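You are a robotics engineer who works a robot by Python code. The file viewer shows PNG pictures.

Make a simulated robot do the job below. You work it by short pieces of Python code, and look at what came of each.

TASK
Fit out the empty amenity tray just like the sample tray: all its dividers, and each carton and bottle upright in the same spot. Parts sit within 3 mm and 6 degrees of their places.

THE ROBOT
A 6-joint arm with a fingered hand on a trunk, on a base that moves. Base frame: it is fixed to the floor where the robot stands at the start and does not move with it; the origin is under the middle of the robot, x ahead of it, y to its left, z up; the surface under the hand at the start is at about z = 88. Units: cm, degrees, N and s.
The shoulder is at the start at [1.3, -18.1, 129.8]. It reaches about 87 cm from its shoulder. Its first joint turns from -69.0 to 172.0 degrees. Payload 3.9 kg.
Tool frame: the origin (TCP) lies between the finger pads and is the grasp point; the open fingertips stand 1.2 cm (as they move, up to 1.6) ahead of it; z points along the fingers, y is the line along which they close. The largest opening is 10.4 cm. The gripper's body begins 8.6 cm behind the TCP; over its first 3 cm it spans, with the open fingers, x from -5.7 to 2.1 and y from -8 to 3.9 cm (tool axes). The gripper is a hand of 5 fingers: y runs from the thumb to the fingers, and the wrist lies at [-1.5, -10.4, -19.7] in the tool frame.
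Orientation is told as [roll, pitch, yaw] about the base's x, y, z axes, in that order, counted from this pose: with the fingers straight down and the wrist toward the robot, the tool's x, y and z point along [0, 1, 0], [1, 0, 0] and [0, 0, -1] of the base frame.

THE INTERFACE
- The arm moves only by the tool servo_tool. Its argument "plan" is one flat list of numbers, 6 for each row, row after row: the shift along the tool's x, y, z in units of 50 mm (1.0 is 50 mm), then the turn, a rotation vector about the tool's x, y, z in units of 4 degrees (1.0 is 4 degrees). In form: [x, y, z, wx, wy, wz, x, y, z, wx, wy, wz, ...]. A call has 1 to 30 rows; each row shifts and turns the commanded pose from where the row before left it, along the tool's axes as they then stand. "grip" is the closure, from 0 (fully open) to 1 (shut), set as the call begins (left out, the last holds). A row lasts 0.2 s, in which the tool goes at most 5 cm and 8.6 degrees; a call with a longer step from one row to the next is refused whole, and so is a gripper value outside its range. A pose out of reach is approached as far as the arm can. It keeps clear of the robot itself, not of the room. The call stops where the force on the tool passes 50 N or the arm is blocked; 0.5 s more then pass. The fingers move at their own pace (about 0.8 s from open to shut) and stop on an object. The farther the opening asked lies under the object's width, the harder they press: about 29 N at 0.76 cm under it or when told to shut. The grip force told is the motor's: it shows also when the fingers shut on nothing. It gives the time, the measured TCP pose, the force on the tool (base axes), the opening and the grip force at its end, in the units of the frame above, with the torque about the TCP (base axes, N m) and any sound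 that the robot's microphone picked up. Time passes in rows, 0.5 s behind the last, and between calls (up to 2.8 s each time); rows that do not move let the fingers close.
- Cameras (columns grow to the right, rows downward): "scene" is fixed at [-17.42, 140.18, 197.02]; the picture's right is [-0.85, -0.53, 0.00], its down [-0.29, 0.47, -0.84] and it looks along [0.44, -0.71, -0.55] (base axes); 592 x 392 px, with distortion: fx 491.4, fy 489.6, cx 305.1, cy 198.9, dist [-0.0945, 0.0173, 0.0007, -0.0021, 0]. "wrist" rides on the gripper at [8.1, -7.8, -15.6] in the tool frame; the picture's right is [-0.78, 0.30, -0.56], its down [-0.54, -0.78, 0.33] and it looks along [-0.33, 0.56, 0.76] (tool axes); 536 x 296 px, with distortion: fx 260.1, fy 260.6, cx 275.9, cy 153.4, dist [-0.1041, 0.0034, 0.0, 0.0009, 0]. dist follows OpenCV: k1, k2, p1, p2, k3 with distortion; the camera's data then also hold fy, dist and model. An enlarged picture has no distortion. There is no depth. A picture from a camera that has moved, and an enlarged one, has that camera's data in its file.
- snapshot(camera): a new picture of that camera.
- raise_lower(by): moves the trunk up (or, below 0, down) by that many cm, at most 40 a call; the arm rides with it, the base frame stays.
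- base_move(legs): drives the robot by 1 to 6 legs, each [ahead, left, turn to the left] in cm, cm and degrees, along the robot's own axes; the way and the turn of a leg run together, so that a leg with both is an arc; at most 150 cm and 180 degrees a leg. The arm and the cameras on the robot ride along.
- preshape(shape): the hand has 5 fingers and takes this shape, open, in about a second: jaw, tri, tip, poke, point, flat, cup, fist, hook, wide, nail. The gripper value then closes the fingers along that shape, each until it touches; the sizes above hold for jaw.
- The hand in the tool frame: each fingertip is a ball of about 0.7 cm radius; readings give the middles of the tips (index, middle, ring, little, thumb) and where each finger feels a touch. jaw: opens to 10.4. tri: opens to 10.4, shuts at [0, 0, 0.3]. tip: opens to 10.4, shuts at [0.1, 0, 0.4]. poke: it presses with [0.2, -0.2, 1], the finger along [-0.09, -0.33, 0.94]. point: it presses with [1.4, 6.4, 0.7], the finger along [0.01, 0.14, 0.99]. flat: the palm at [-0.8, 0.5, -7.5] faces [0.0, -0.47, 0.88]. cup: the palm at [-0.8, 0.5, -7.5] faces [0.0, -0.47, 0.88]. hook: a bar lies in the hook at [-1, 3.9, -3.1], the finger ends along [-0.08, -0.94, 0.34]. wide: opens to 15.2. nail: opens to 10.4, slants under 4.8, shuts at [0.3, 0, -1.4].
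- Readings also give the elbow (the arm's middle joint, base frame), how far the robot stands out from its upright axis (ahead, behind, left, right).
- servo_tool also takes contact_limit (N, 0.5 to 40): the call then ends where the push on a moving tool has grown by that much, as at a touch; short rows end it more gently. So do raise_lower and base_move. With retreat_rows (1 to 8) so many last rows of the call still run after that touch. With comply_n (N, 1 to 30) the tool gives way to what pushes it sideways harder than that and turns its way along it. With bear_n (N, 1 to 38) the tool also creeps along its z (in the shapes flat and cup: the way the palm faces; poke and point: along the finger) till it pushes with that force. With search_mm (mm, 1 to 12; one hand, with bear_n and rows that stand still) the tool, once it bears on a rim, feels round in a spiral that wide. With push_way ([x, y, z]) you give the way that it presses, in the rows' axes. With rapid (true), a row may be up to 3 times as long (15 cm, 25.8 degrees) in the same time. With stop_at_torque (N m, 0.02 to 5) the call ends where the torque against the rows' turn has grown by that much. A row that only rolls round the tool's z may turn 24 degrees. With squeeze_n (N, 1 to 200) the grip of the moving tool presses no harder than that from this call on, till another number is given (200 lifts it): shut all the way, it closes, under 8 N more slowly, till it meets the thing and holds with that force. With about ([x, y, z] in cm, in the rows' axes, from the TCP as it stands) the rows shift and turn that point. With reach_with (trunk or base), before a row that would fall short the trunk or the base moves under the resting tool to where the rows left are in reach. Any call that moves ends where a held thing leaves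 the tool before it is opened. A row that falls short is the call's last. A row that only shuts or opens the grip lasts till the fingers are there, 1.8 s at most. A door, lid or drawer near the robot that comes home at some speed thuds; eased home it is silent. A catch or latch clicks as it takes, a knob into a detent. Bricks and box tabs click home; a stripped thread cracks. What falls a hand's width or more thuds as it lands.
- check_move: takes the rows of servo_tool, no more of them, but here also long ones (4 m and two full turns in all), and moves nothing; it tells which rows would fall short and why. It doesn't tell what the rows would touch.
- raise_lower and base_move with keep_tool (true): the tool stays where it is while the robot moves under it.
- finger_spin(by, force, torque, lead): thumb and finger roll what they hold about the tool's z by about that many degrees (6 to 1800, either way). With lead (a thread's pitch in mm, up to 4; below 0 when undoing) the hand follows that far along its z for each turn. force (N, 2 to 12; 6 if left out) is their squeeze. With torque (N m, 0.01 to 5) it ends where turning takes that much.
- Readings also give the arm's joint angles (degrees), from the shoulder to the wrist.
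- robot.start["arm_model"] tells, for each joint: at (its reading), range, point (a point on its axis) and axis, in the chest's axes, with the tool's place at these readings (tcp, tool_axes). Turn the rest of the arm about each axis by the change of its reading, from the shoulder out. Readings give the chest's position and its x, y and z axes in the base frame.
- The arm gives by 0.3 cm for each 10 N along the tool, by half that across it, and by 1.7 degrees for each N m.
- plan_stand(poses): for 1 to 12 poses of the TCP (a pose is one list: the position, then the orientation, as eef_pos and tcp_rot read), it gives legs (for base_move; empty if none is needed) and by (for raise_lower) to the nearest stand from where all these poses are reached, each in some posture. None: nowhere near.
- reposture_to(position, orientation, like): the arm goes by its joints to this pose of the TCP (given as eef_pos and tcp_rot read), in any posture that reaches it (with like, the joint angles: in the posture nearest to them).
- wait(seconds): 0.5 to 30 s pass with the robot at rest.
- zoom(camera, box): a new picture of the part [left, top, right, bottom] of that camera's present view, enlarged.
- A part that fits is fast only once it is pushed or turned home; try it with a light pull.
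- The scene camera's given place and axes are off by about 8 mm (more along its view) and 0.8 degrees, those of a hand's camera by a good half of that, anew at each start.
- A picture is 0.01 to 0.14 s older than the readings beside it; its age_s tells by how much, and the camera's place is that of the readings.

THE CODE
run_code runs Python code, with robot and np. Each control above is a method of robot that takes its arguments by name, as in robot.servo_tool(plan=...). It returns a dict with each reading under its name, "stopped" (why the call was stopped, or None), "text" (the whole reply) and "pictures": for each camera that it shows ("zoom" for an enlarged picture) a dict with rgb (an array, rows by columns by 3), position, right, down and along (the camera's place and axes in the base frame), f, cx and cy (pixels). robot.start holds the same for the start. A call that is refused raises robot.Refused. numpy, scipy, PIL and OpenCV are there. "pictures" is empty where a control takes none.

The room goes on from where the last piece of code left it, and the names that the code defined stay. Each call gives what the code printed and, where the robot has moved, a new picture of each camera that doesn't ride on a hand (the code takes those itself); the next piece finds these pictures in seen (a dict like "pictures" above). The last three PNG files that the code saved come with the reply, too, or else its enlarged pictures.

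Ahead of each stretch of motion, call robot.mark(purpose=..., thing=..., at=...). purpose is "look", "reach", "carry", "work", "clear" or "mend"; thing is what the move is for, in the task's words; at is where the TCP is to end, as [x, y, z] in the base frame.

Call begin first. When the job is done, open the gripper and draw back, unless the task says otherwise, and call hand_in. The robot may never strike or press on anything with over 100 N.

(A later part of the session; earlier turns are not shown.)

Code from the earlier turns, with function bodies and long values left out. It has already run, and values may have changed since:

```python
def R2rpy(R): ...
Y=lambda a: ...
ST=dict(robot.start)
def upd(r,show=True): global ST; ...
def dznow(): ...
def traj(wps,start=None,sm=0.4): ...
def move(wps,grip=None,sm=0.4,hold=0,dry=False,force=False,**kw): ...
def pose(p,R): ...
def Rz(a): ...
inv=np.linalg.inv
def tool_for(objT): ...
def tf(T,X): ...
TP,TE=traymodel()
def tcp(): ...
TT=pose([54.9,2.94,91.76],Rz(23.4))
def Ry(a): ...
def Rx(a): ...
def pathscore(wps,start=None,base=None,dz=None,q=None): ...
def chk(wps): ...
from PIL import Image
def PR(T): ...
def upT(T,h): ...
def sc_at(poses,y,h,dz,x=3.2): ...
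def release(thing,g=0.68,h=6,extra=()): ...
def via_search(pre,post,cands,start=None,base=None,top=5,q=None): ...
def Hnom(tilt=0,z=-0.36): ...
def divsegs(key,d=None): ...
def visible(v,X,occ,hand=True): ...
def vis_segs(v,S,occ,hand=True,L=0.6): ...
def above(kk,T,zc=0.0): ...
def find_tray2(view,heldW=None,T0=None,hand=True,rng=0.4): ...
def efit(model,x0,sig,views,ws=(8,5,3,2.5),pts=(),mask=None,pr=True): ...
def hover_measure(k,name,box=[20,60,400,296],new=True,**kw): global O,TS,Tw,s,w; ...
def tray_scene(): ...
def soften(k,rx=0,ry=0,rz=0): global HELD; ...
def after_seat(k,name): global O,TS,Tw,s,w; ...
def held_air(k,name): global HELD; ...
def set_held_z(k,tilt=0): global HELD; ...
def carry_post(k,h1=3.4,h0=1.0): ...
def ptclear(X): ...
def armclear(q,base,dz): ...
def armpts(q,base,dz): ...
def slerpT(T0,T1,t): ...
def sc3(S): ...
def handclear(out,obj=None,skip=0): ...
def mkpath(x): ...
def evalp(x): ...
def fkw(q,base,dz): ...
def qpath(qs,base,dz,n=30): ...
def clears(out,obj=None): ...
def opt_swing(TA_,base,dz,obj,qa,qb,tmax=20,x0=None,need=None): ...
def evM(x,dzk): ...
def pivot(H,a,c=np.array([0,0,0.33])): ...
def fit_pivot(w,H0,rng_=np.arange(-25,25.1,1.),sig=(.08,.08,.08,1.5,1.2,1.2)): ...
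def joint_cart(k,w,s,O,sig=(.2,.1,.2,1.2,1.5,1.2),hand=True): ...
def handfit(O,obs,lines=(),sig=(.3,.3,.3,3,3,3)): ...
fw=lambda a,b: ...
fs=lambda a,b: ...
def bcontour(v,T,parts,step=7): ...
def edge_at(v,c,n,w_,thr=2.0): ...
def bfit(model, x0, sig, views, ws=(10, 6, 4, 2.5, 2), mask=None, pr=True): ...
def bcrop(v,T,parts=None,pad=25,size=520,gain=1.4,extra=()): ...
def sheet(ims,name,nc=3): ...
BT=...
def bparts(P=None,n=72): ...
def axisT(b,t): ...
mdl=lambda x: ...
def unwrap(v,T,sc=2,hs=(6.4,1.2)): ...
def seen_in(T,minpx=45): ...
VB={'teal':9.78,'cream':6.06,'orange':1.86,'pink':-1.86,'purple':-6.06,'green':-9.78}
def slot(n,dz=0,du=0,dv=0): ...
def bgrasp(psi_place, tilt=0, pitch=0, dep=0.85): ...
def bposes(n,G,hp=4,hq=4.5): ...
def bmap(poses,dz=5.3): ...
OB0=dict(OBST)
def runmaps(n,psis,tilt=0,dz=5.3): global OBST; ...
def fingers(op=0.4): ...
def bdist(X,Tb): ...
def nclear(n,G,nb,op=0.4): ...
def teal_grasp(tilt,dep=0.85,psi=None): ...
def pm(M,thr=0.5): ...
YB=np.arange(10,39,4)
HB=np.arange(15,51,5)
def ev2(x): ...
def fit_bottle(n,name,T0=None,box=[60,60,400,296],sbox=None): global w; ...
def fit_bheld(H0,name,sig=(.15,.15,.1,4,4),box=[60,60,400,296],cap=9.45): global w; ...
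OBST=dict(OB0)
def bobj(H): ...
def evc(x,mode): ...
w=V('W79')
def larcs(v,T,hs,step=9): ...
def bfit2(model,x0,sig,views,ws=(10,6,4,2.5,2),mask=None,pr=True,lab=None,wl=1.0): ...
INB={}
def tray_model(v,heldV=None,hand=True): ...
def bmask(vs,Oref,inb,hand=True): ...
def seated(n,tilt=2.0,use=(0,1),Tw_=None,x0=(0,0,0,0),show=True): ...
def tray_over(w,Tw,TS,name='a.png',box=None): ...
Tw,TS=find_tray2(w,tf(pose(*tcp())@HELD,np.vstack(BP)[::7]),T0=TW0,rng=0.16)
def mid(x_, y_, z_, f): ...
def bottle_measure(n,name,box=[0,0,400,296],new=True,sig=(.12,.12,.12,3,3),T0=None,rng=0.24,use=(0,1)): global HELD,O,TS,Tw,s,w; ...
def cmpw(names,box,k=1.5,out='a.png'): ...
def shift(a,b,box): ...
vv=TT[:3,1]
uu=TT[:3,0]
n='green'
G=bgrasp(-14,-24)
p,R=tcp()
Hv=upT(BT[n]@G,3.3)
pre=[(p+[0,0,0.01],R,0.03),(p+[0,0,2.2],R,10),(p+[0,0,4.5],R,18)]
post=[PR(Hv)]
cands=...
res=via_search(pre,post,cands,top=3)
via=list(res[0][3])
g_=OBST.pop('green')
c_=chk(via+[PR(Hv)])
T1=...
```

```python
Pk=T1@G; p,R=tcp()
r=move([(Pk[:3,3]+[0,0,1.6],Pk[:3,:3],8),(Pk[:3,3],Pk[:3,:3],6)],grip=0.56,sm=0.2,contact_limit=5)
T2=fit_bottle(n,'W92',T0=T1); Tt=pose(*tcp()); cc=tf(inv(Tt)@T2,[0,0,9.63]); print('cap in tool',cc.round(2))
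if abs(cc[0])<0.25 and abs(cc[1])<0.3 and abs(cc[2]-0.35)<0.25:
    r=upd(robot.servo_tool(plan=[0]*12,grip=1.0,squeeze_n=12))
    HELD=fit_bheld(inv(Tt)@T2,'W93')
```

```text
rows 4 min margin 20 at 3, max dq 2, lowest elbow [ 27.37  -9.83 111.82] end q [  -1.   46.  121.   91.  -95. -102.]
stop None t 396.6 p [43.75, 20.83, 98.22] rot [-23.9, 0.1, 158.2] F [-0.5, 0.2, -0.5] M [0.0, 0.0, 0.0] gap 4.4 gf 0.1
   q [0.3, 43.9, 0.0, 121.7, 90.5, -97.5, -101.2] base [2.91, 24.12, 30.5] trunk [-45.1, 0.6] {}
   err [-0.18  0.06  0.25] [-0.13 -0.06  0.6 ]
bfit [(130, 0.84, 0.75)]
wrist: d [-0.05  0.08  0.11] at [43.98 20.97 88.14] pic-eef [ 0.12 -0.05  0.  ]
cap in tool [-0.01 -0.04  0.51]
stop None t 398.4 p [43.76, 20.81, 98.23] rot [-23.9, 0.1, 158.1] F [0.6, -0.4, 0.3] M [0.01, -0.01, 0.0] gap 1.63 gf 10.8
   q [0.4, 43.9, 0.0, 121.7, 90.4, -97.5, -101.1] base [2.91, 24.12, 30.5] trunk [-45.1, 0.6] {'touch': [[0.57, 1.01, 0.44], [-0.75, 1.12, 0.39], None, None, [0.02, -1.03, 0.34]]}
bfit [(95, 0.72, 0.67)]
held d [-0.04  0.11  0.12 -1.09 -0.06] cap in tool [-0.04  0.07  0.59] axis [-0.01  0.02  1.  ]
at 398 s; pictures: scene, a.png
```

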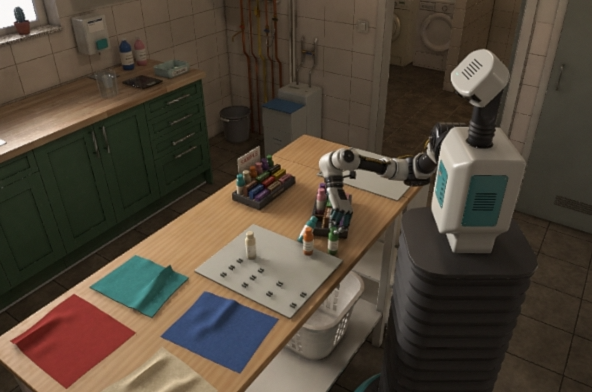

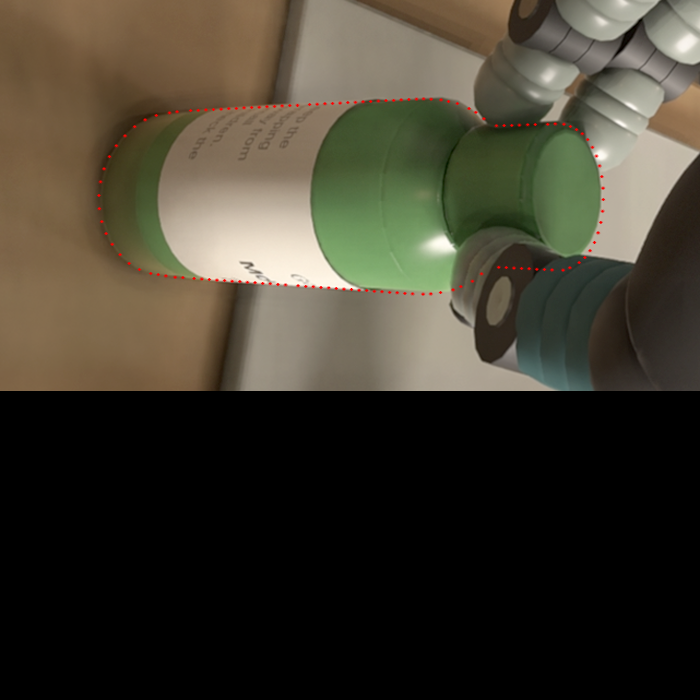

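```python
OBST.pop('green',None); OB0.pop('green',None)
ST.pop('_T',None); p,R=tcp(); Ob=pose(*tcp())@HELD
yaw0=np.degrees(np.arctan2(Ob[1,0],Ob[0,0])); dyaw=((23.4+180)-yaw0)%360-360; print(yaw0,dyaw)
def mid(x_,y_,z_,f): return tool_for(pose([x_,y_,z_],Rz(yaw0+f*dyaw)))
a=tool_for(TT@slot(n,dz=2.68+1.8,du=4.0,dv=-0.1)); print(a[0])
pre=[(p+[0,0,4],R,14)]; post=[a]
cands=[[mid(47,20,98.0,0.08),mid(x_,y_,98.5,f),mid(x2,y2,96,f2)] for x_,y_ in ((58,18),(60,16),(57,20)) for f in (0.35,0.45,0.55) for x2,y2 in ((67,7),) for f2 in (0.75,0.85)]
res=via_search(pre,post,cands,top=3)
for r_ in res[:2]: print(clears(traj(pre+list(r_[3])+post)[1],bobj(HELD)).round(1))
```

```text
15.042097359057433 -171.64209735905743
[ 66.39  -2.56 103.53]
(0.55, 27, [16.3, 2.2, 13.1]) [([46.9, 19.7, 108.0], [-25.0, -1.0, 144.0]), ([56.7, 19.9, 108.5], [-25.0, -1.0, 98.0]), ([66.8, 7.2, 106.0], [-25.0, -1.0, 29.0])]
(0.55, 27, [16.0, 2.2, 12.1]) [([46.9, 19.7, 108.0], [-25.0, -1.0, 144.0]), ([56.7, 19.9, 108.5], [-25.0, -1.0, 98.0]), ([66.9, 7.3, 106.0], [-25.0, -1.0, 12.0])]
(0.28, 27, [17.5, 1.1, 12.1]) [([46.9, 19.7, 108.0], [-25.0, -1.0, 144.0]), ([57.7, 17.9, 108.5], [-25.0, -1.0, 98.0]), ([66.9, 7.3, 106.0], [-25.0, -1.0, 12.0])]
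[0.  2.  4.8 4.5 3.9 3.8 3.4 3.4 3.  2.9 2.8 2.6 2.5 2.8 3.6 4.8 5.6 5.6 5.4 5.1 4.6 4.  3.  2.4 2.1 1.8 1.7]
[0.  2.  4.8 4.5 3.9 3.8 3.4 3.4 3.  2.9 2.9 2.6 2.5 2.6 3.  3.7 4.6 5.6 5.6 5.5 5.3 5.1 4.6 3.2 2.2 1.9 1.7]
at 398 s; pictures: none, as the robot has not moved
```

```python
cands=[[mid(47,20,98.0,0.05),mid(x_,y_,z_,f),mid(x2,y2,95.5,f2)] for x_,y_,z_ in ((59,19,98.3),(61,21,98),(63,19,98)) for f in (0.2,0.3,0.45,0.6) for x2,y2,f2 in ((68,9,0.65),(68,9,0.8),(70,11,0.7))]
res=via_search(pre,post,cands,top=4)
for r_ in res[:3]: print(clears(traj(pre+list(r_[3])+post)[1],bobj(HELD)).round(1))
```

```text
(1.15, 28, [19.3, 4.6, 13.1]) [([46.9, 19.7, 108.0], [-25.0, -1.0, 150.0]), ([60.8, 20.8, 108.0], [-25.0, -1.0, 124.0]), ([67.7, 9.1, 105.5], [-25.0, -1.0, 47.0])]
(1.15, 28, [19.3, 4.6, 11.9]) [([46.9, 19.7, 108.0], [-25.0, -1.0, 150.0]), ([60.8, 20.8, 108.0], [-25.0, -1.0, 124.0]), ([67.8, 9.2, 105.5], [-25.0, -1.0, 21.0])]
(1.15, 28, [19.3, 4.6, 12.8]) [([46.9, 19.7, 108.0], [-25.0, -1.0, 150.0]), ([60.8, 20.8, 108.0], [-25.0, -1.0, 124.0]), ([69.8, 11.2, 105.5], [-25.0, -1.0, 38.0])]
(1.15, 28, [19.3, 4.6, 13.1]) [([46.9, 19.7, 108.0], [-25.0, -1.0, 150.0]), ([62.8, 18.8, 108.0], [-25.0, -1.0, 124.0]), ([67.7, 9.1, 105.5], [-25.0, -1.0, 47.0])]
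[0.  2.  4.9 4.3 3.4 3.3 3.4 4.3 5.1 5.1 5.1 5.4 5.8 6.4 6.9 6.8 6.7 6.7 6.4 5.8 5.1 4.4 3.7 3.  2.4 1.9 1.7 1.7]
[0.  2.  4.9 4.3 3.4 3.3 3.4 4.3 5.1 5.1 5.1 5.2 5.4 5.7 6.1 6.5 6.8 6.8 6.7 6.7 6.7 6.5 5.9 4.6 3.3 2.2 1.8 1.7]
[0.  2.  4.9 4.3 3.4 3.3 3.4 4.4 5.3 5.4 5.6 6.  6.5 7.1 7.6 7.4 7.1 6.9 6.7 6.5 6.2 5.9 5.5 4.2 3.  2.1 1.7 1.7]
at 398 s; pictures: none, as the robot has not moved
```

```python
wps=pre+[mid(47,20,98.0,0.05),mid(62,19.5,98,0.24),mid(68.5,9.5,95.5,0.67)]+post
c_=chk(wps); print(c_,pathscore(wps),clears(traj(wps)[1],bobj(HELD)).round(1))
robot.mark(purpose="carry",thing="green bottle",at=list(map(float,tool_for(TT@slot(n))[0])))
if c_.startswith('every') and pathscore(wps)[0][1]>3.8:
    r=move(wps)
    bottle_measure(n,'W94'); tray_over(w,Tw,TS,'b.png',box=[0,600,1600,1575]); _=seated('purple',tilt=0.01,use=(0,),show=False); _=seated('pink',tilt=0.01,use=(0,),show=False)
```

```text
every row is in reach (array([19.3,  4.5, 13.1]), 27) [0.  2.  5.  4.3 3.7 2.9 2.7 3.7 4.9 5.4 5.6 6.  6.5 7.2 7.3 7.1 6.9 6.6 6.4 5.9 5.1 4.3 3.3 2.5 1.9 1.7 1.7]
rows 27 min margin 19 at 2, max dq 8, lowest elbow [ 30.23  -5.19 110.44] end q [ 12.  39.  98.  -2. -95.  32.]
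stop None t 404.3 p [66.45, -2.54, 103.29] rot [-24.4, -0.6, -13.9] F [-0.1, 0.8, -1.7] M [0.02, 0.04, 0.01] gap 1.49 gf 12.0
   q [13.2, 37.9, 0.0, 98.1, -3.9, -96.0, 31.4] base [2.91, 24.12, 30.5] trunk [-45.1, 0.6] {'touch': [[0.67, 0.91, 0.57], [-0.74, 1.19, 0.37], None, None, [-0.08, -1.13, 0.31]]}
   err [ 0.06  0.02 -0.24] [ 0.32 -0.03 -0.36]
tray moved by (u,v,yaw) [0.01 0.04 0.01]
tray 3.97 [54.9   2.85 91.75] [-0.19 -0.13 23.51] 16
bfit [(109, 0.55, 0.83), (91, 0.31, 0.92)]
dx [ 0.03  0.19 -0.12  4.11 -2.53] | bottom [ 3.6  -0.91  1.6 ] cap [ 4.02 -0.3  11.02] tilt 4.5 label -0.6
cap in tool [-0.14  0.15  0.77]
bfit [(91, 0.67, 0.59)]
wrist foot [0.03 0.02] cap [0.03 0.02]
bfit [(121, 1.07, 0.55)]
wrist foot [-0.1  -0.14] cap [-0.1  -0.14]
at 404 s; pictures: scene, a.png, b.png
```

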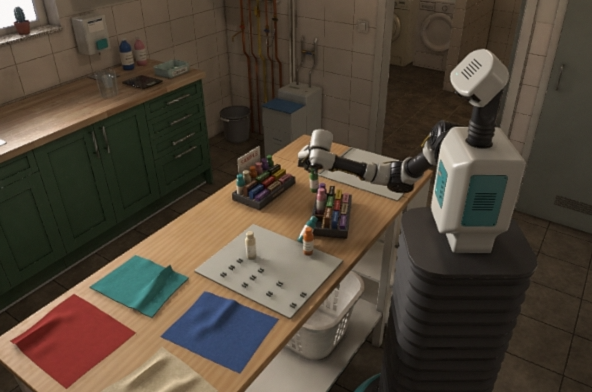

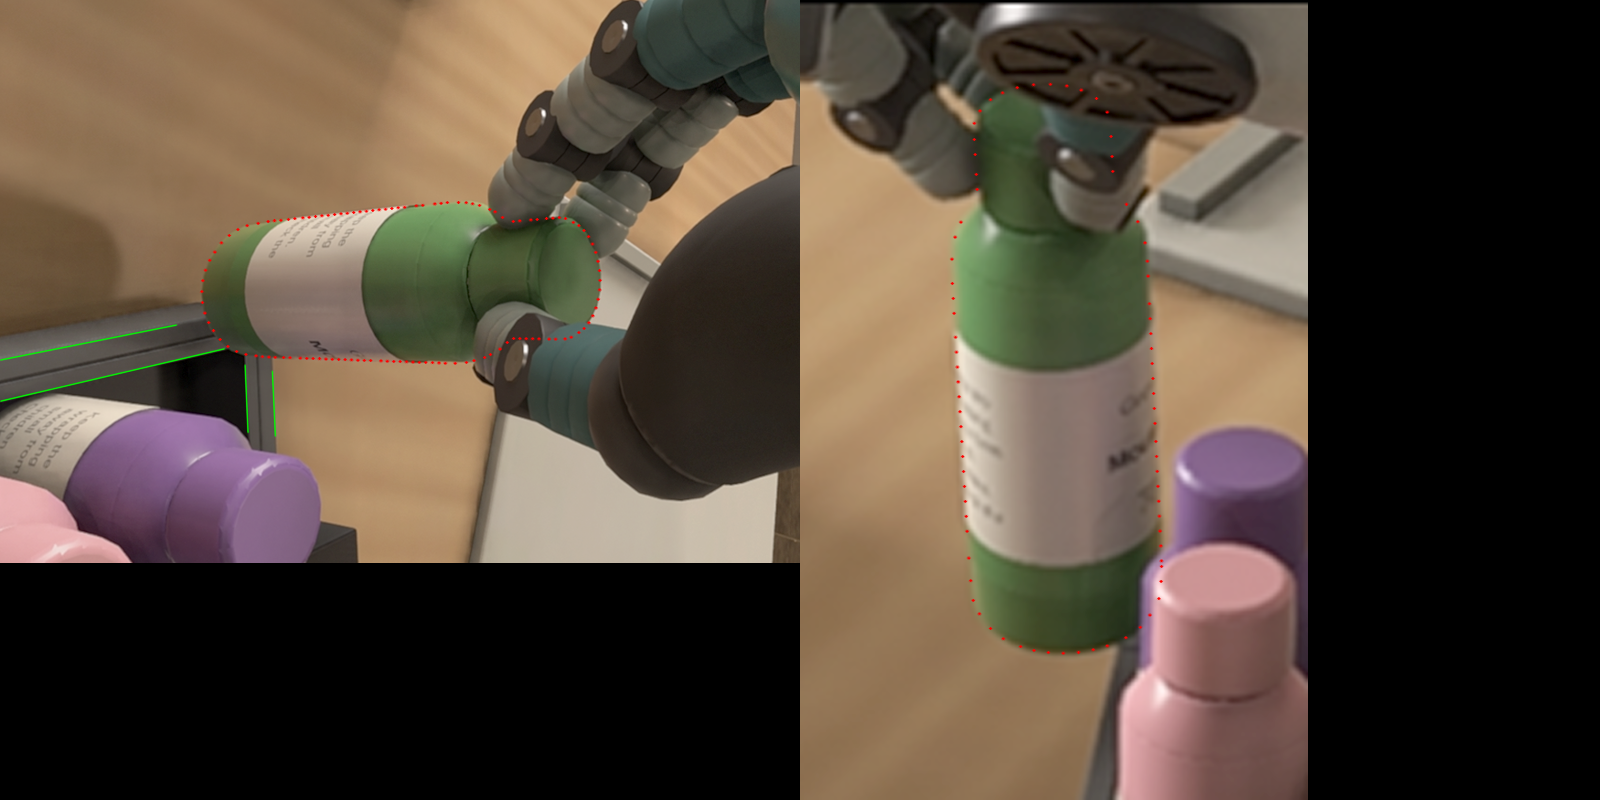

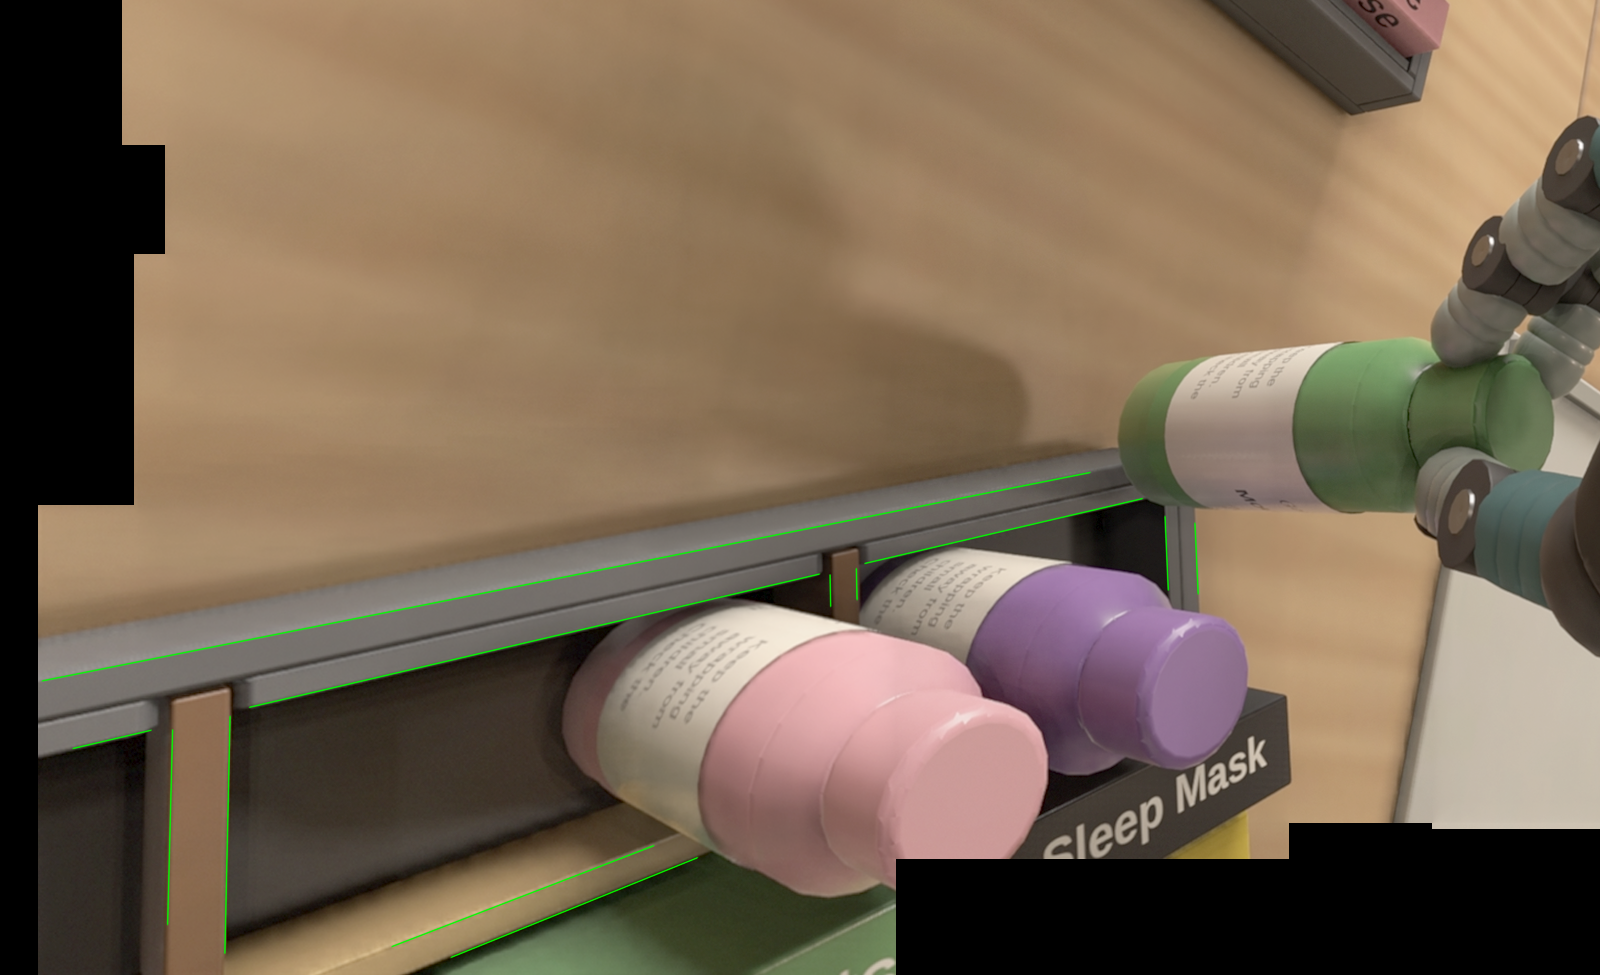

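```python
H94=HELD.copy()
for use in ((0,),(1,),(0,1)):
    HELD=H94.copy(); bottle_measure(n,'W94',new=False,use=use,sig=(.15,.15,.15,4,4))
H94=HELD.copy(); print(TP[[0,1,2,3]],np.unique(np.abs(TP[:,1]).round(2)),np.unique(TP[:,0].round(2)))
```

```text
tray 3.97 [54.91  2.85 91.76] [-0.19 -0.14 23.51] 17
bfit [(110, 0.41, 0.82)]
dx [-0.02 -0.1   0.11  0.22 -0.12] | bottom [ 3.61 -0.84  1.71] cap [ 4.05 -0.19 11.13] tilt 4.8 label -0.6
cap in tool [-0.09  0.11  0.63]
tray 3.97 [54.91  2.85 91.76] [-0.19 -0.14 23.51] 17
bfit [(92, 0.27, 0.93)]
dx [ 0.03  0.    0.   -0.3   0.07] | bottom [ 3.59 -0.86  1.6 ] cap [ 4.   -0.29 11.03] tilt 4.2 label -0.5
cap in tool [-0.16  0.13  0.77]
tray 3.97 [54.91  2.85 91.76] [-0.19 -0.14 23.51] 17
bfit [(113, 0.59, 0.79), (91, 0.27, 0.91)]
dx [-0.01  0.02 -0.02 -0.07 -0.07] | bottom [ 3.59 -0.92  1.58] cap [ 4.03 -0.32 11.01] tilt 4.5 label -0.6
cap in tool [-0.15  0.17  0.79]
[[ -7.05 -12.58   0.  ]
 [ -7.05  12.58   0.  ]
 [ -7.05 -12.58   0.  ]
 [  7.05 -12.58   0.  ]] [ 3.55  4.37 11.6  11.66 12.58] [-7.06 -6.2  -6.15 -3.95 -3.13 -1.15 -0.33  1.65  2.47  6.15  6.2   7.06]
at 404 s; pictures: a.png
```

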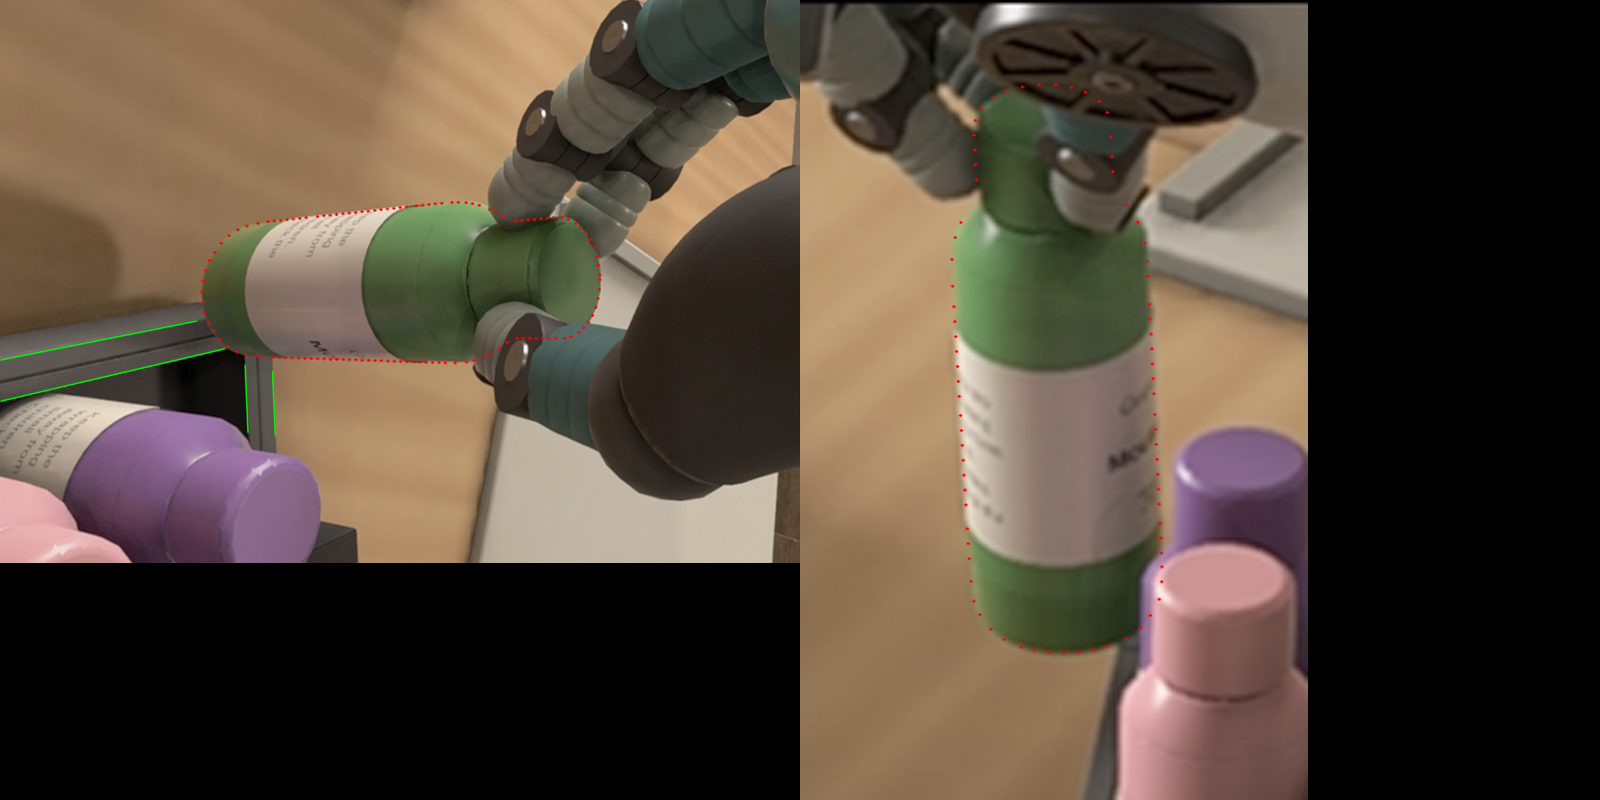

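```python
print('finger room',nclear(n,inv(HELD),['purple']))
a0=tool_for(Tw@slot(n,dz=2.68+1.6,du=2.8,dv=-0.35)); a=tool_for(Tw@slot(n,dz=2.68+1.2,du=0.6,dv=-0.2)); b=tool_for(Tw@slot(n,dz=2.68+0.55,du=0.0,dv=-0.1))
wps=[(a0[0],a0[1],5,12),(a[0],a[1],5),(b[0],b[1],2.5)]; print(R2rpy(b[1]),pathscore(wps),chk(wps))
r=move(wps,sm=0.2,contact_limit=3)
bottle_measure(n,'W95',sig=(.08,.08,.08,.8,.8))
for b_ in ([1205,960,1270,995],[1290,950,1350,990],[1400,975,1530,1040]): print(shift('W94','W95',b_))
O_=inv(Tw)@pose(*tcp())@H94; print('kin',(O_[:3,3]-[4.25,VB[n],0]).round(2),(tf(O_,[0,0,9.45])-[4.25,VB[n],0]).round(2))
_=seated('purple',tilt=0.01,show=False); _=seated('pink',tilt=0.01,show=False); cmpw(['W94','W95'],[1000,850,1620,1130],2,'b.png')
```

```text
finger room 0.5118932808778203
[-20.    -0.52 -13.46] (array([20.1,  4.2, 13.4]), 8) every row is in reach
rows 7 min margin 20 at 0, max dq 5, lowest elbow [ 30.72  -5.6  111.04] end q [ -5.  54. 110.  13. -91.  50.]
stop None t 406.8 p [62.73, -4.21, 102.2] rot [-19.8, -0.3, -13.3] F [0.3, -0.2, -0.1] M [0.02, -0.03, 0.0] gap 1.46 gf 11.3
   q [-2.8, 52.2, 0.0, 110.0, 11.5, -92.9, 48.4] base [2.91, 24.12, 30.5] trunk [-45.1, 0.6] {'touch': [[0.43, 0.89, 0.57], [-0.76, 1.18, 0.33], None, None, [-0.14, -1.06, 0.35]]}
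   err [ 0.1  -0.16 -0.29] [0.24 0.17 0.16]
tray moved by (u,v,yaw) [0.   0.04 0.02]
tray 3.89 [54.89  2.95 91.52] [ 0.04  0.   23.37] 19
bfit [(72, 0.56, 0.81), (53, 0.47, 0.89)]
dx [ 0.01 -0.02  0.07 -0.25 -0.2 ] | bottom [ 0.03 -0.15  0.85] cap [ 0.04 -0.18 10.3 ] tilt 0.2 label 0.2
cap in tool [-0.16  0.15  0.72]
(np.float64(3.1), np.float64(1.4), 0.86)
(np.float64(0.8), np.float64(1.8), 0.99)
(np.float64(-0.0), np.float64(1.4), 0.87)
kin [ 0.07 -0.21  0.78] [ 0.06 -0.2  10.23]
bfit [(68, 0.6, 0.66)]
wrist foot [ 0.04 -0.1 ] cap [ 0.04 -0.1 ]
bfit [(52, 0.37, 0.94)]
scene foot [ 0.01 -0.07] cap [ 0.01 -0.07]
bfit [(145, 0.98, 0.61)]
wrist foot [-0.16 -0.19] cap [-0.16 -0.19]
bfit [(102, 0.55, 0.92)]
scene foot [-0.09 -0.19] cap [-0.09 -0.19]
at 407 s; pictures: scene, a.png, b.png
```

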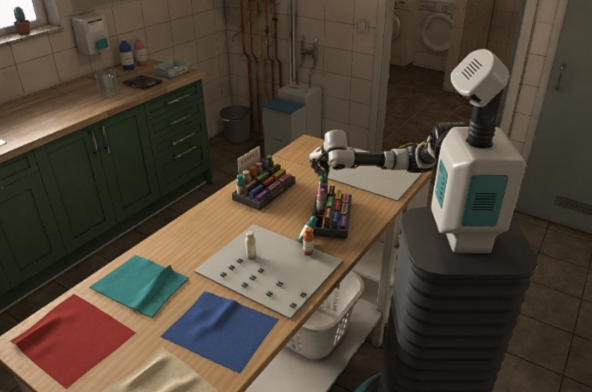

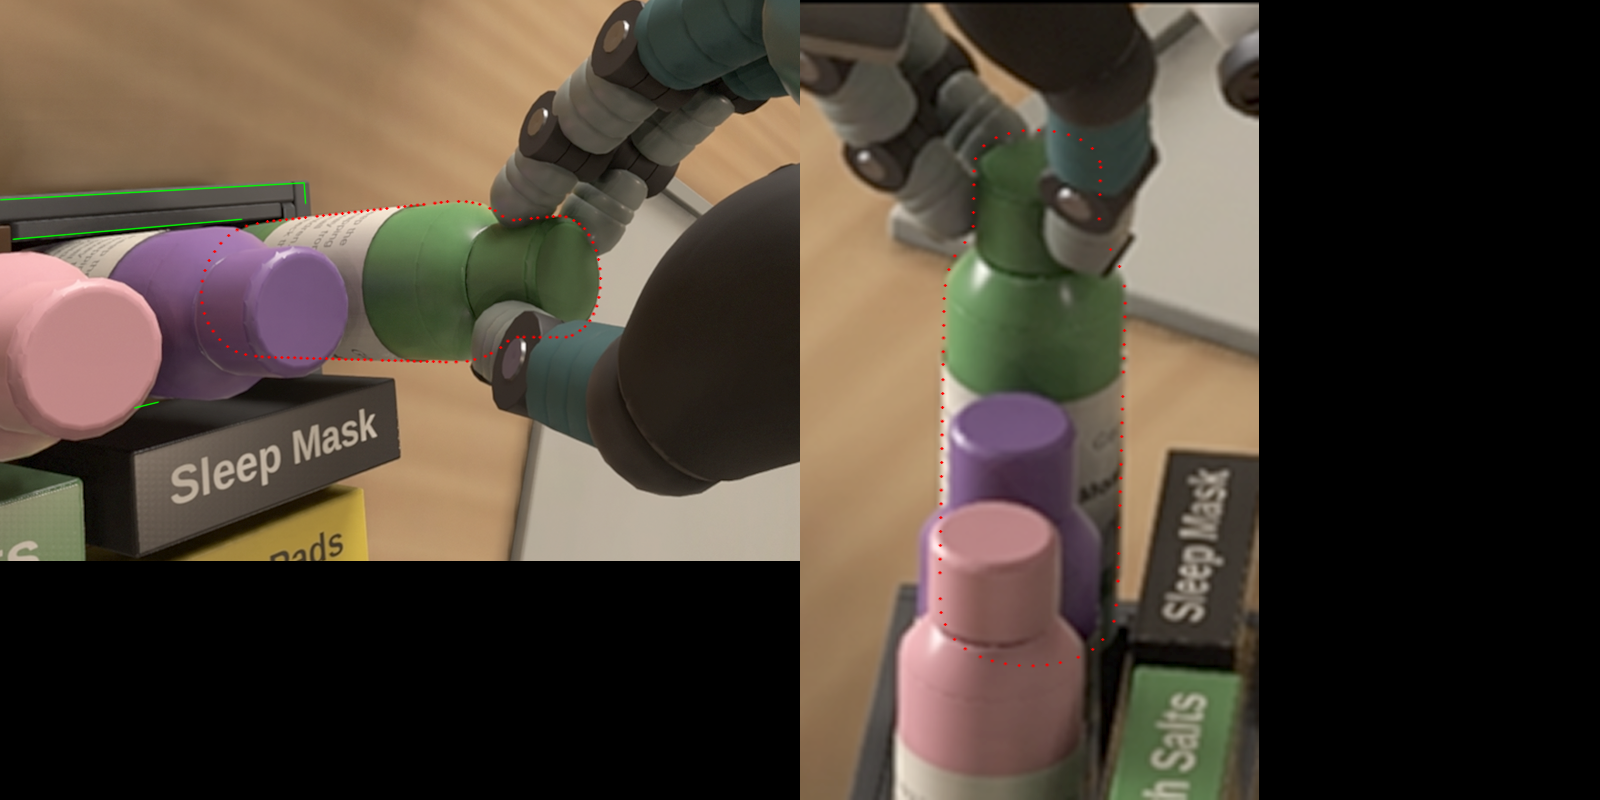

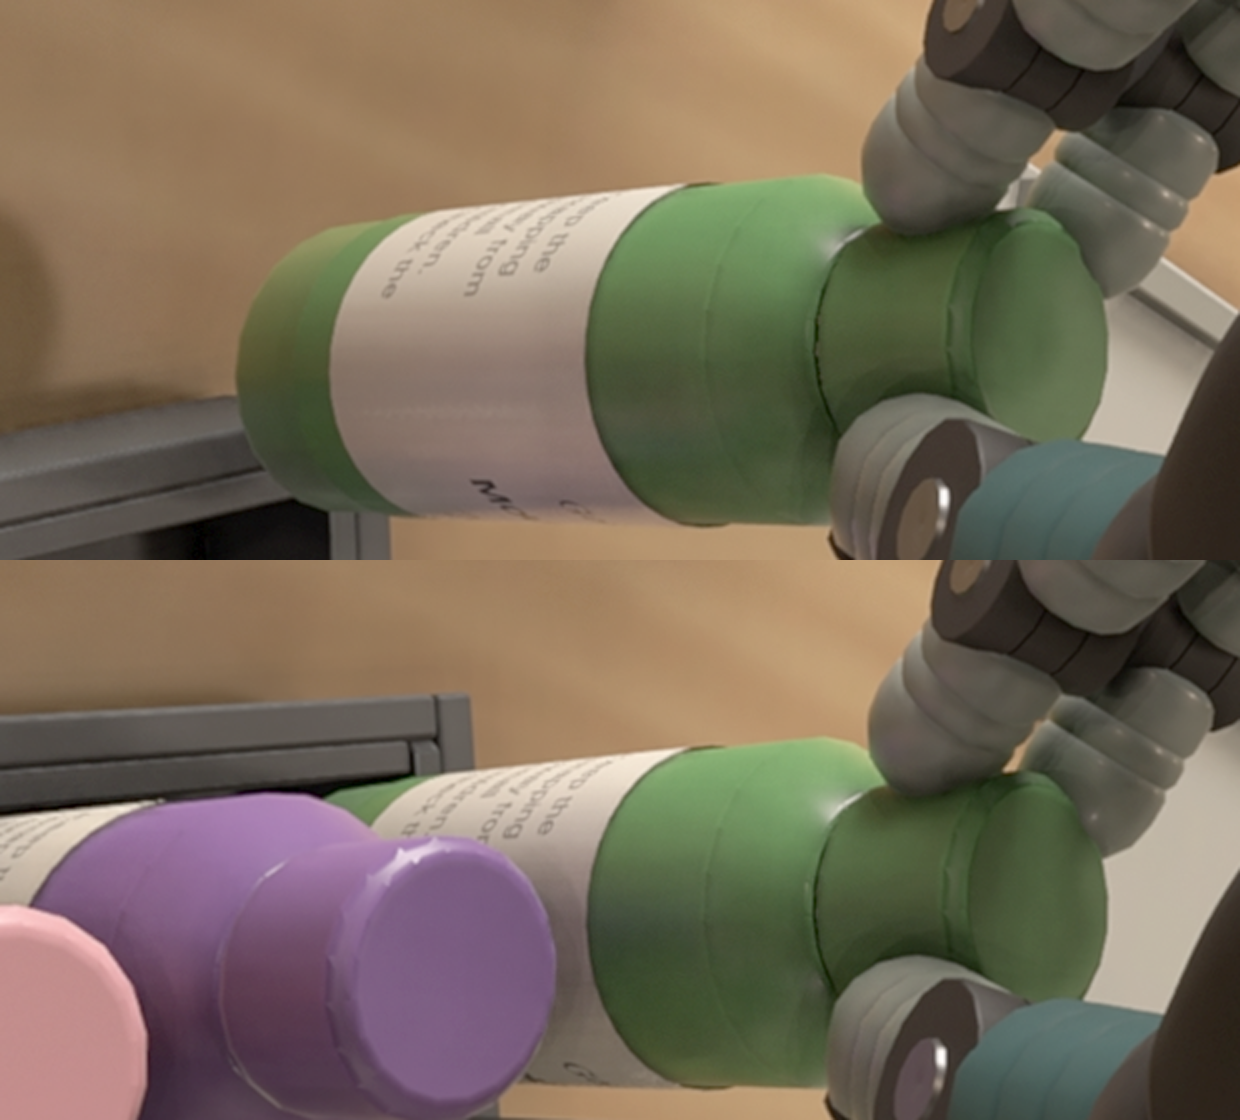

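```python
p,R=tcp(); d=0.3*vv-0.06*uu
r=move([(p+d+[0,0,-0.35],R,1.5),(p+d+[0,0,-3.0],R,3)],sm=0.2,contact_limit=3.0)
bottle_measure(n,'W96',sig=(.08,.08,.08,.8,.8))
for b_ in ([1205,960,1270,995],[1290,950,1350,990],[1400,975,1530,1040]): print(shift('W94','W96',b_))
O_=inv(Tw)@pose(*tcp())@H94; print('kin',(O_[:3,3]-[4.25,VB[n],0]).round(2),(tf(O_,[0,0,9.45])-[4.25,VB[n],0]).round(2))
_=seated('purple',tilt=0.01,show=False); _=seated('pink',tilt=0.01,show=False)
```

```text
rows 7 min margin 24 at 1, max dq 2, lowest elbow [ 26.85 -11.36 112.84] end q [ -4.  48. 106.   8. -89.  47.]
stop None t 408.6 p [62.45, -3.94, 99.48] rot [-20.1, -0.7, -13.4] F [-0.4, -0.5, -1.5] M [0.04, -0.01, 0.01] gap 1.45 gf 12.3
   q [-3.2, 46.9, 0.0, 107.1, 6.0, -90.0, 46.4] base [2.91, 24.12, 30.5] trunk [-45.1, 0.6] {'touch': [[0.46, 0.94, 0.5], [-0.83, 1.16, 0.25], None, None, [-0.07, -1.03, 0.33]]}
   err [-0.11 -0.11  0.05] [-0.27 -0.24  0.05]
tray moved by (u,v,yaw) [0.   0.04 0.01]
tray 3.88 [54.78  2.85 91.5 ] [ 0.05 -0.   23.52] 18
bfit [(28, 0.33, 0.79), (33, 0.47, 0.82)]
dx [0.   0.04 0.   0.12 0.46] | bottom [-0.06  0.01 -2.1 ] cap [-0.13  0.06  7.35] tilt 0.5 label 0.1
cap in tool [-0.19  0.16  0.73]
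(np.int64(12), np.int64(12), 0.52)
(np.float64(4.3), np.float64(-2.6), 0.63)
(np.float64(2.0), np.float64(-1.9), 0.81)
kin [-0.09 -0.   -2.17] [-0.11  0.07  7.28]
bfit [(76, 1.3, 0.49)]
wrist foot [ 0.01 -0.12] cap [ 0.01 -0.12]
bfit [(51, 0.38, 0.86)]
scene foot [ 0.   -0.09] cap [ 0.   -0.09]
bfit [(159, 1.17, 0.52)]
wrist foot [-0.15 -0.19] cap [-0.15 -0.19]
bfit [(103, 0.52, 0.94)]
scene foot [-0.09 -0.19] cap [-0.09 -0.19]
at 409 s; pictures: scene, a.png
```

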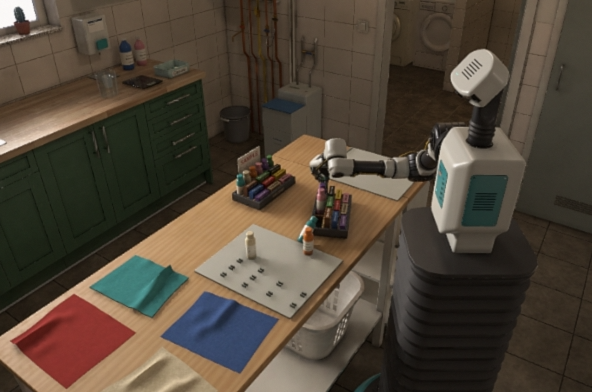

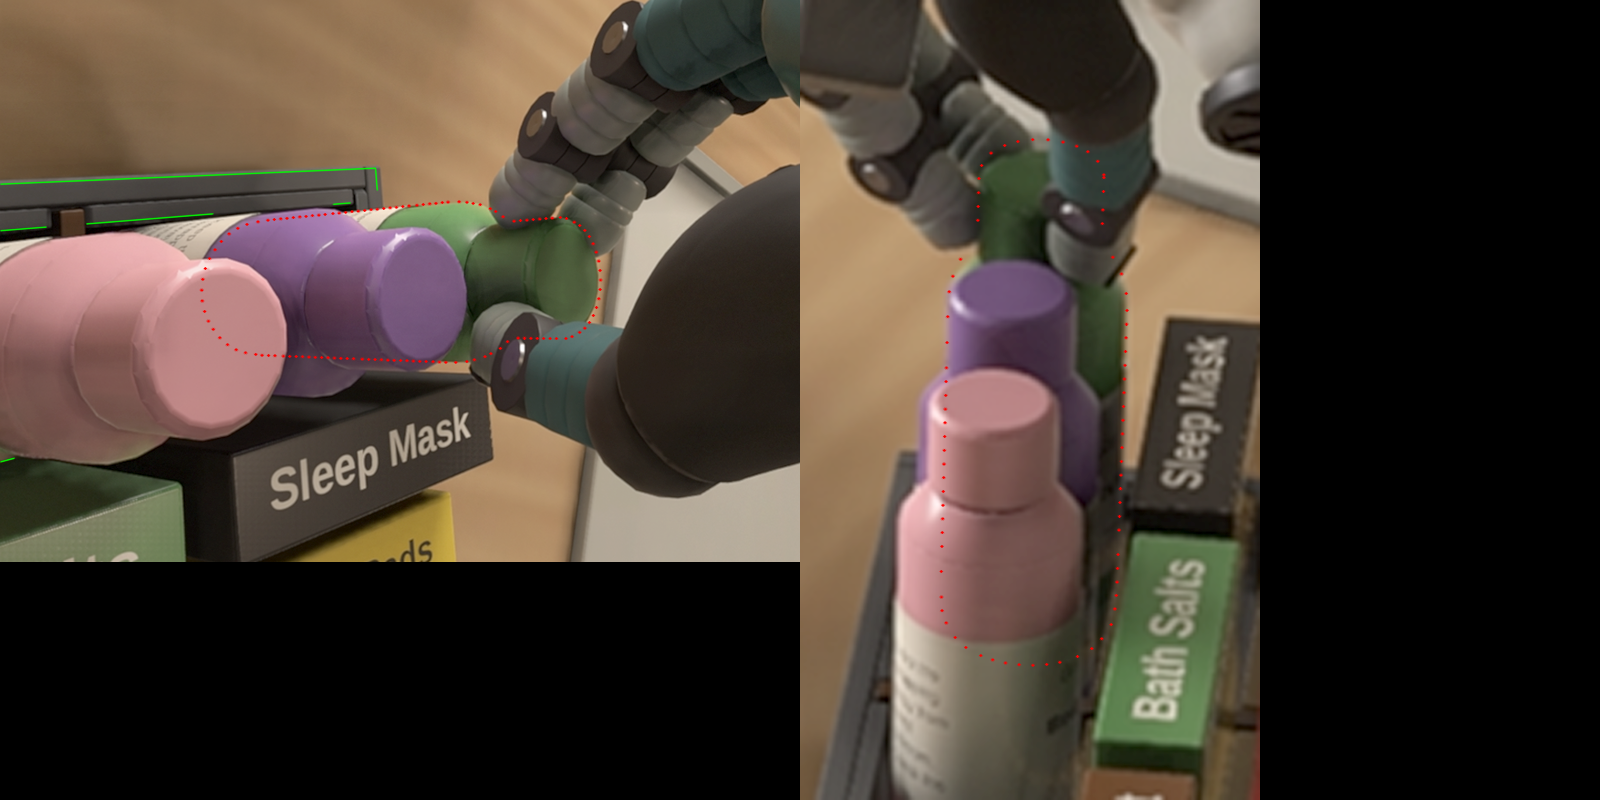

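```python
p,R=tcp(); d=0.03*vv+0.05*uu
r=move([(p+d+[0,0,-0.4],R,1.5),(p+d+[0,0,-1.2],R,1.3)],sm=0.2,contact_limit=2.0)
bottle_measure(n,'W97',sig=(.08,.08,.08,.5,.5)); _=seated(n,tilt=0.7); _p=seated('purple',tilt=0.01,show=False)
```

```text
rows 6 min margin 27 at 0, max dq 2, lowest elbow [ 26.3  -10.98 112.17] end q [ -5.  47. 105.   6. -87.  47.]
stop stopped in row 3: the force on the tool changed by as much as was asked; the commanded pose now lies on the row's line, as far along as the tool got t 409.8 p [62.51, -3.93, 99.22] rot [-20.1, -0.7, -13.4] F [0.5, 0.1, 0.2] M [0.0, 0.01, 0.02] gap 1.53 gf 11.9
   q [-3.0, 46.3, 0.0, 106.7, 5.5, -89.9, 46.1] base [2.91, 24.12, 30.5] trunk [-45.1, 0.6] {'touch': [[0.57, 0.95, 0.51], [-0.81, 1.1, 0.37], None, None, [-0.12, -1.07, 0.41]]}
   err [ 0.11 -0.01  0.95] [ 0.02 -0.04 -0.09]
tray moved by (u,v,yaw) [0.   0.04 0.03]
tray 3.93 [54.82  2.91 91.52] [ 0.05  0.   23.41] 18
bfit [(26, 0.46, 0.69), (32, 0.51, 0.88)]
dx [0.   0.01 0.01 0.03 0.23] | bottom [ 0.04  0.   -2.39] cap [-0.07  0.05  7.06] tilt 0.7 label 0.1
cap in tool [-0.2   0.17  0.73]
bfit [(26, 0.48, 0.69)]
wrist foot [ 0.05 -0.22] cap [-0.07 -0.23]
bfit [(34, 0.4, 0.88)]
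scene foot [-0.05  0.02] cap [-0.03  0.02]
bfit [(69, 0.59, 0.62)]
wrist foot [ 0.03 -0.09] cap [ 0.03 -0.09]
bfit [(50, 0.48, 0.88)]
scene foot [ 0.01 -0.05] cap [ 0.01 -0.05]
at 410 s; pictures: scene, a.png
```

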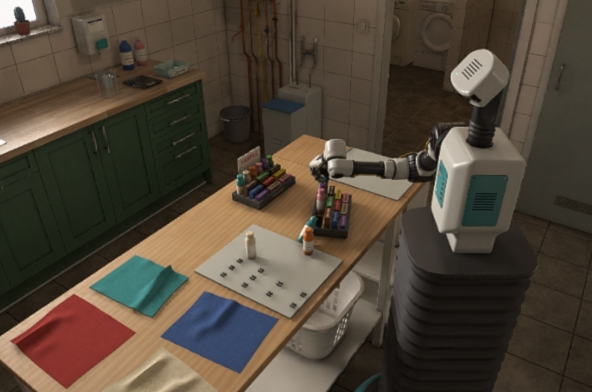

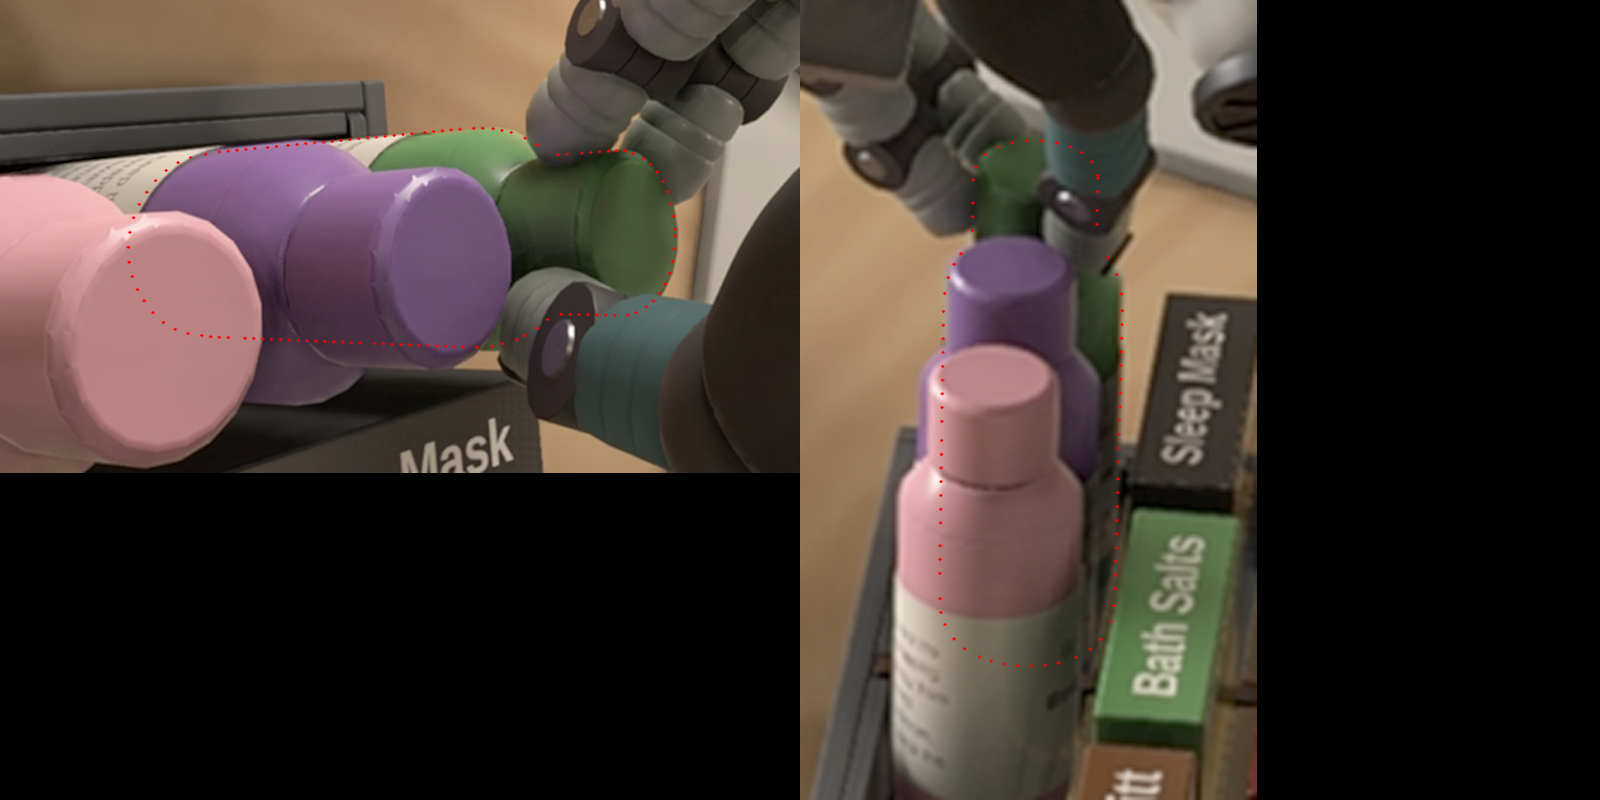

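```python
INB['green']=slot('green',0,0,-0.03); OBST['green_in']=tf(TT@INB['green'],[0,0,10.48])
print(YB,HB,dznow(),OBST.keys())
GS={'teal':teal_grasp(-30),'cream':bgrasp(-18,-24),'orange':bgrasp(55,0)}
import time; t0=time.time()
for y_,h_ in ((48,10),(50,5),(50,10),(52,5),(52,8),(52,12),(54,5),(54,10),(56,5)):
    print(y_,h_,{k:[round(sc_at(z,y_,h_,dznow(),3.0),2) for z in bposes(k,g)] for k,g in GS.items()})
print(time.time()-t0)
for k,g in GS.items(): print(k,[ (z[0][0].round(1),R2rpy(z[0][1]).round(0)) for z in bposes(k,g)])
```

```text
[10 14 18 22 26 30 34 38] [15 20 25 30 35 40 45 50] 5.1000000000000005 dict_keys(['cream', 'orange', 'teal', 'pink_in', 'purple_in', 'green_in'])
48 10 {'teal': [np.float64(1.44), np.float64(0.51)], 'cream': [np.float64(0.96), np.float64(2.22)], 'orange': [np.float64(0.44), np.float64(1.46)]}
50 5 {'teal': [np.float64(2.02), np.float64(0.97)], 'cream': [np.float64(1.01), np.float64(2.58)], 'orange': [np.float64(0.34), np.float64(1.33)]}
50 10 {'teal': [np.float64(1.29), np.float64(0.58)], 'cream': [np.float64(0.9), np.float64(2.32)], 'orange': [np.float64(0.89), np.float64(1.34)]}
52 5 {'teal': [np.float64(1.91), np.float64(1.06)], 'cream': [np.float64(0.95), np.float64(2.66)], 'orange': [np.float64(0.76), np.float64(1.08)]}
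52 8 {'teal': [np.float64(1.53), np.float64(0.82)], 'cream': [np.float64(0.87), np.float64(2.41)], 'orange': [np.float64(1.08), np.float64(1.16)]}
52 12 {'teal': [np.float64(0.52), np.float64(0.49)], 'cream': [np.float64(0.87), np.float64(1.97)], 'orange': [np.float64(0.73), np.float64(1.16)]}
54 5 {'teal': [np.float64(1.81), np.float64(1.16)], 'cream': [np.float64(0.91), np.float64(2.58)], 'orange': [np.float64(1.2), np.float64(0.72)]}
54 10 {'teal': [np.float64(1.08), np.float64(0.76)], 'cream': [np.float64(0.82), np.float64(2.1)], 'orange': [np.float64(0.83), np.float64(0.94)]}
56 5 {'teal': [np.float64(1.73), np.float64(1.27)], 'cream': [np.float64(0.84), np.float64(2.51)], 'orange': [np.float64(1.19), -9]}
0.3088228702545166
teal [(array([55.3, 15.3, 95.3]), array([26.,  0., -4.])), (array([55.1, 13.7, 99. ]), array([-30.,   0., -58.]))]
cream [(array([66.1, 38.8, 98.8]), array([-24.,   0., 121.])), (array([56.5, 10.3, 99. ]), array([-24.,   0., -18.]))]
orange [(array([50.9, 26.7, 98.8]), array([  0.,   0., -52.])), (array([58.1,  6.4, 99.1]), array([ 0.,  0., 55.]))]
at 410 s; pictures: none, as the robot has not moved
```

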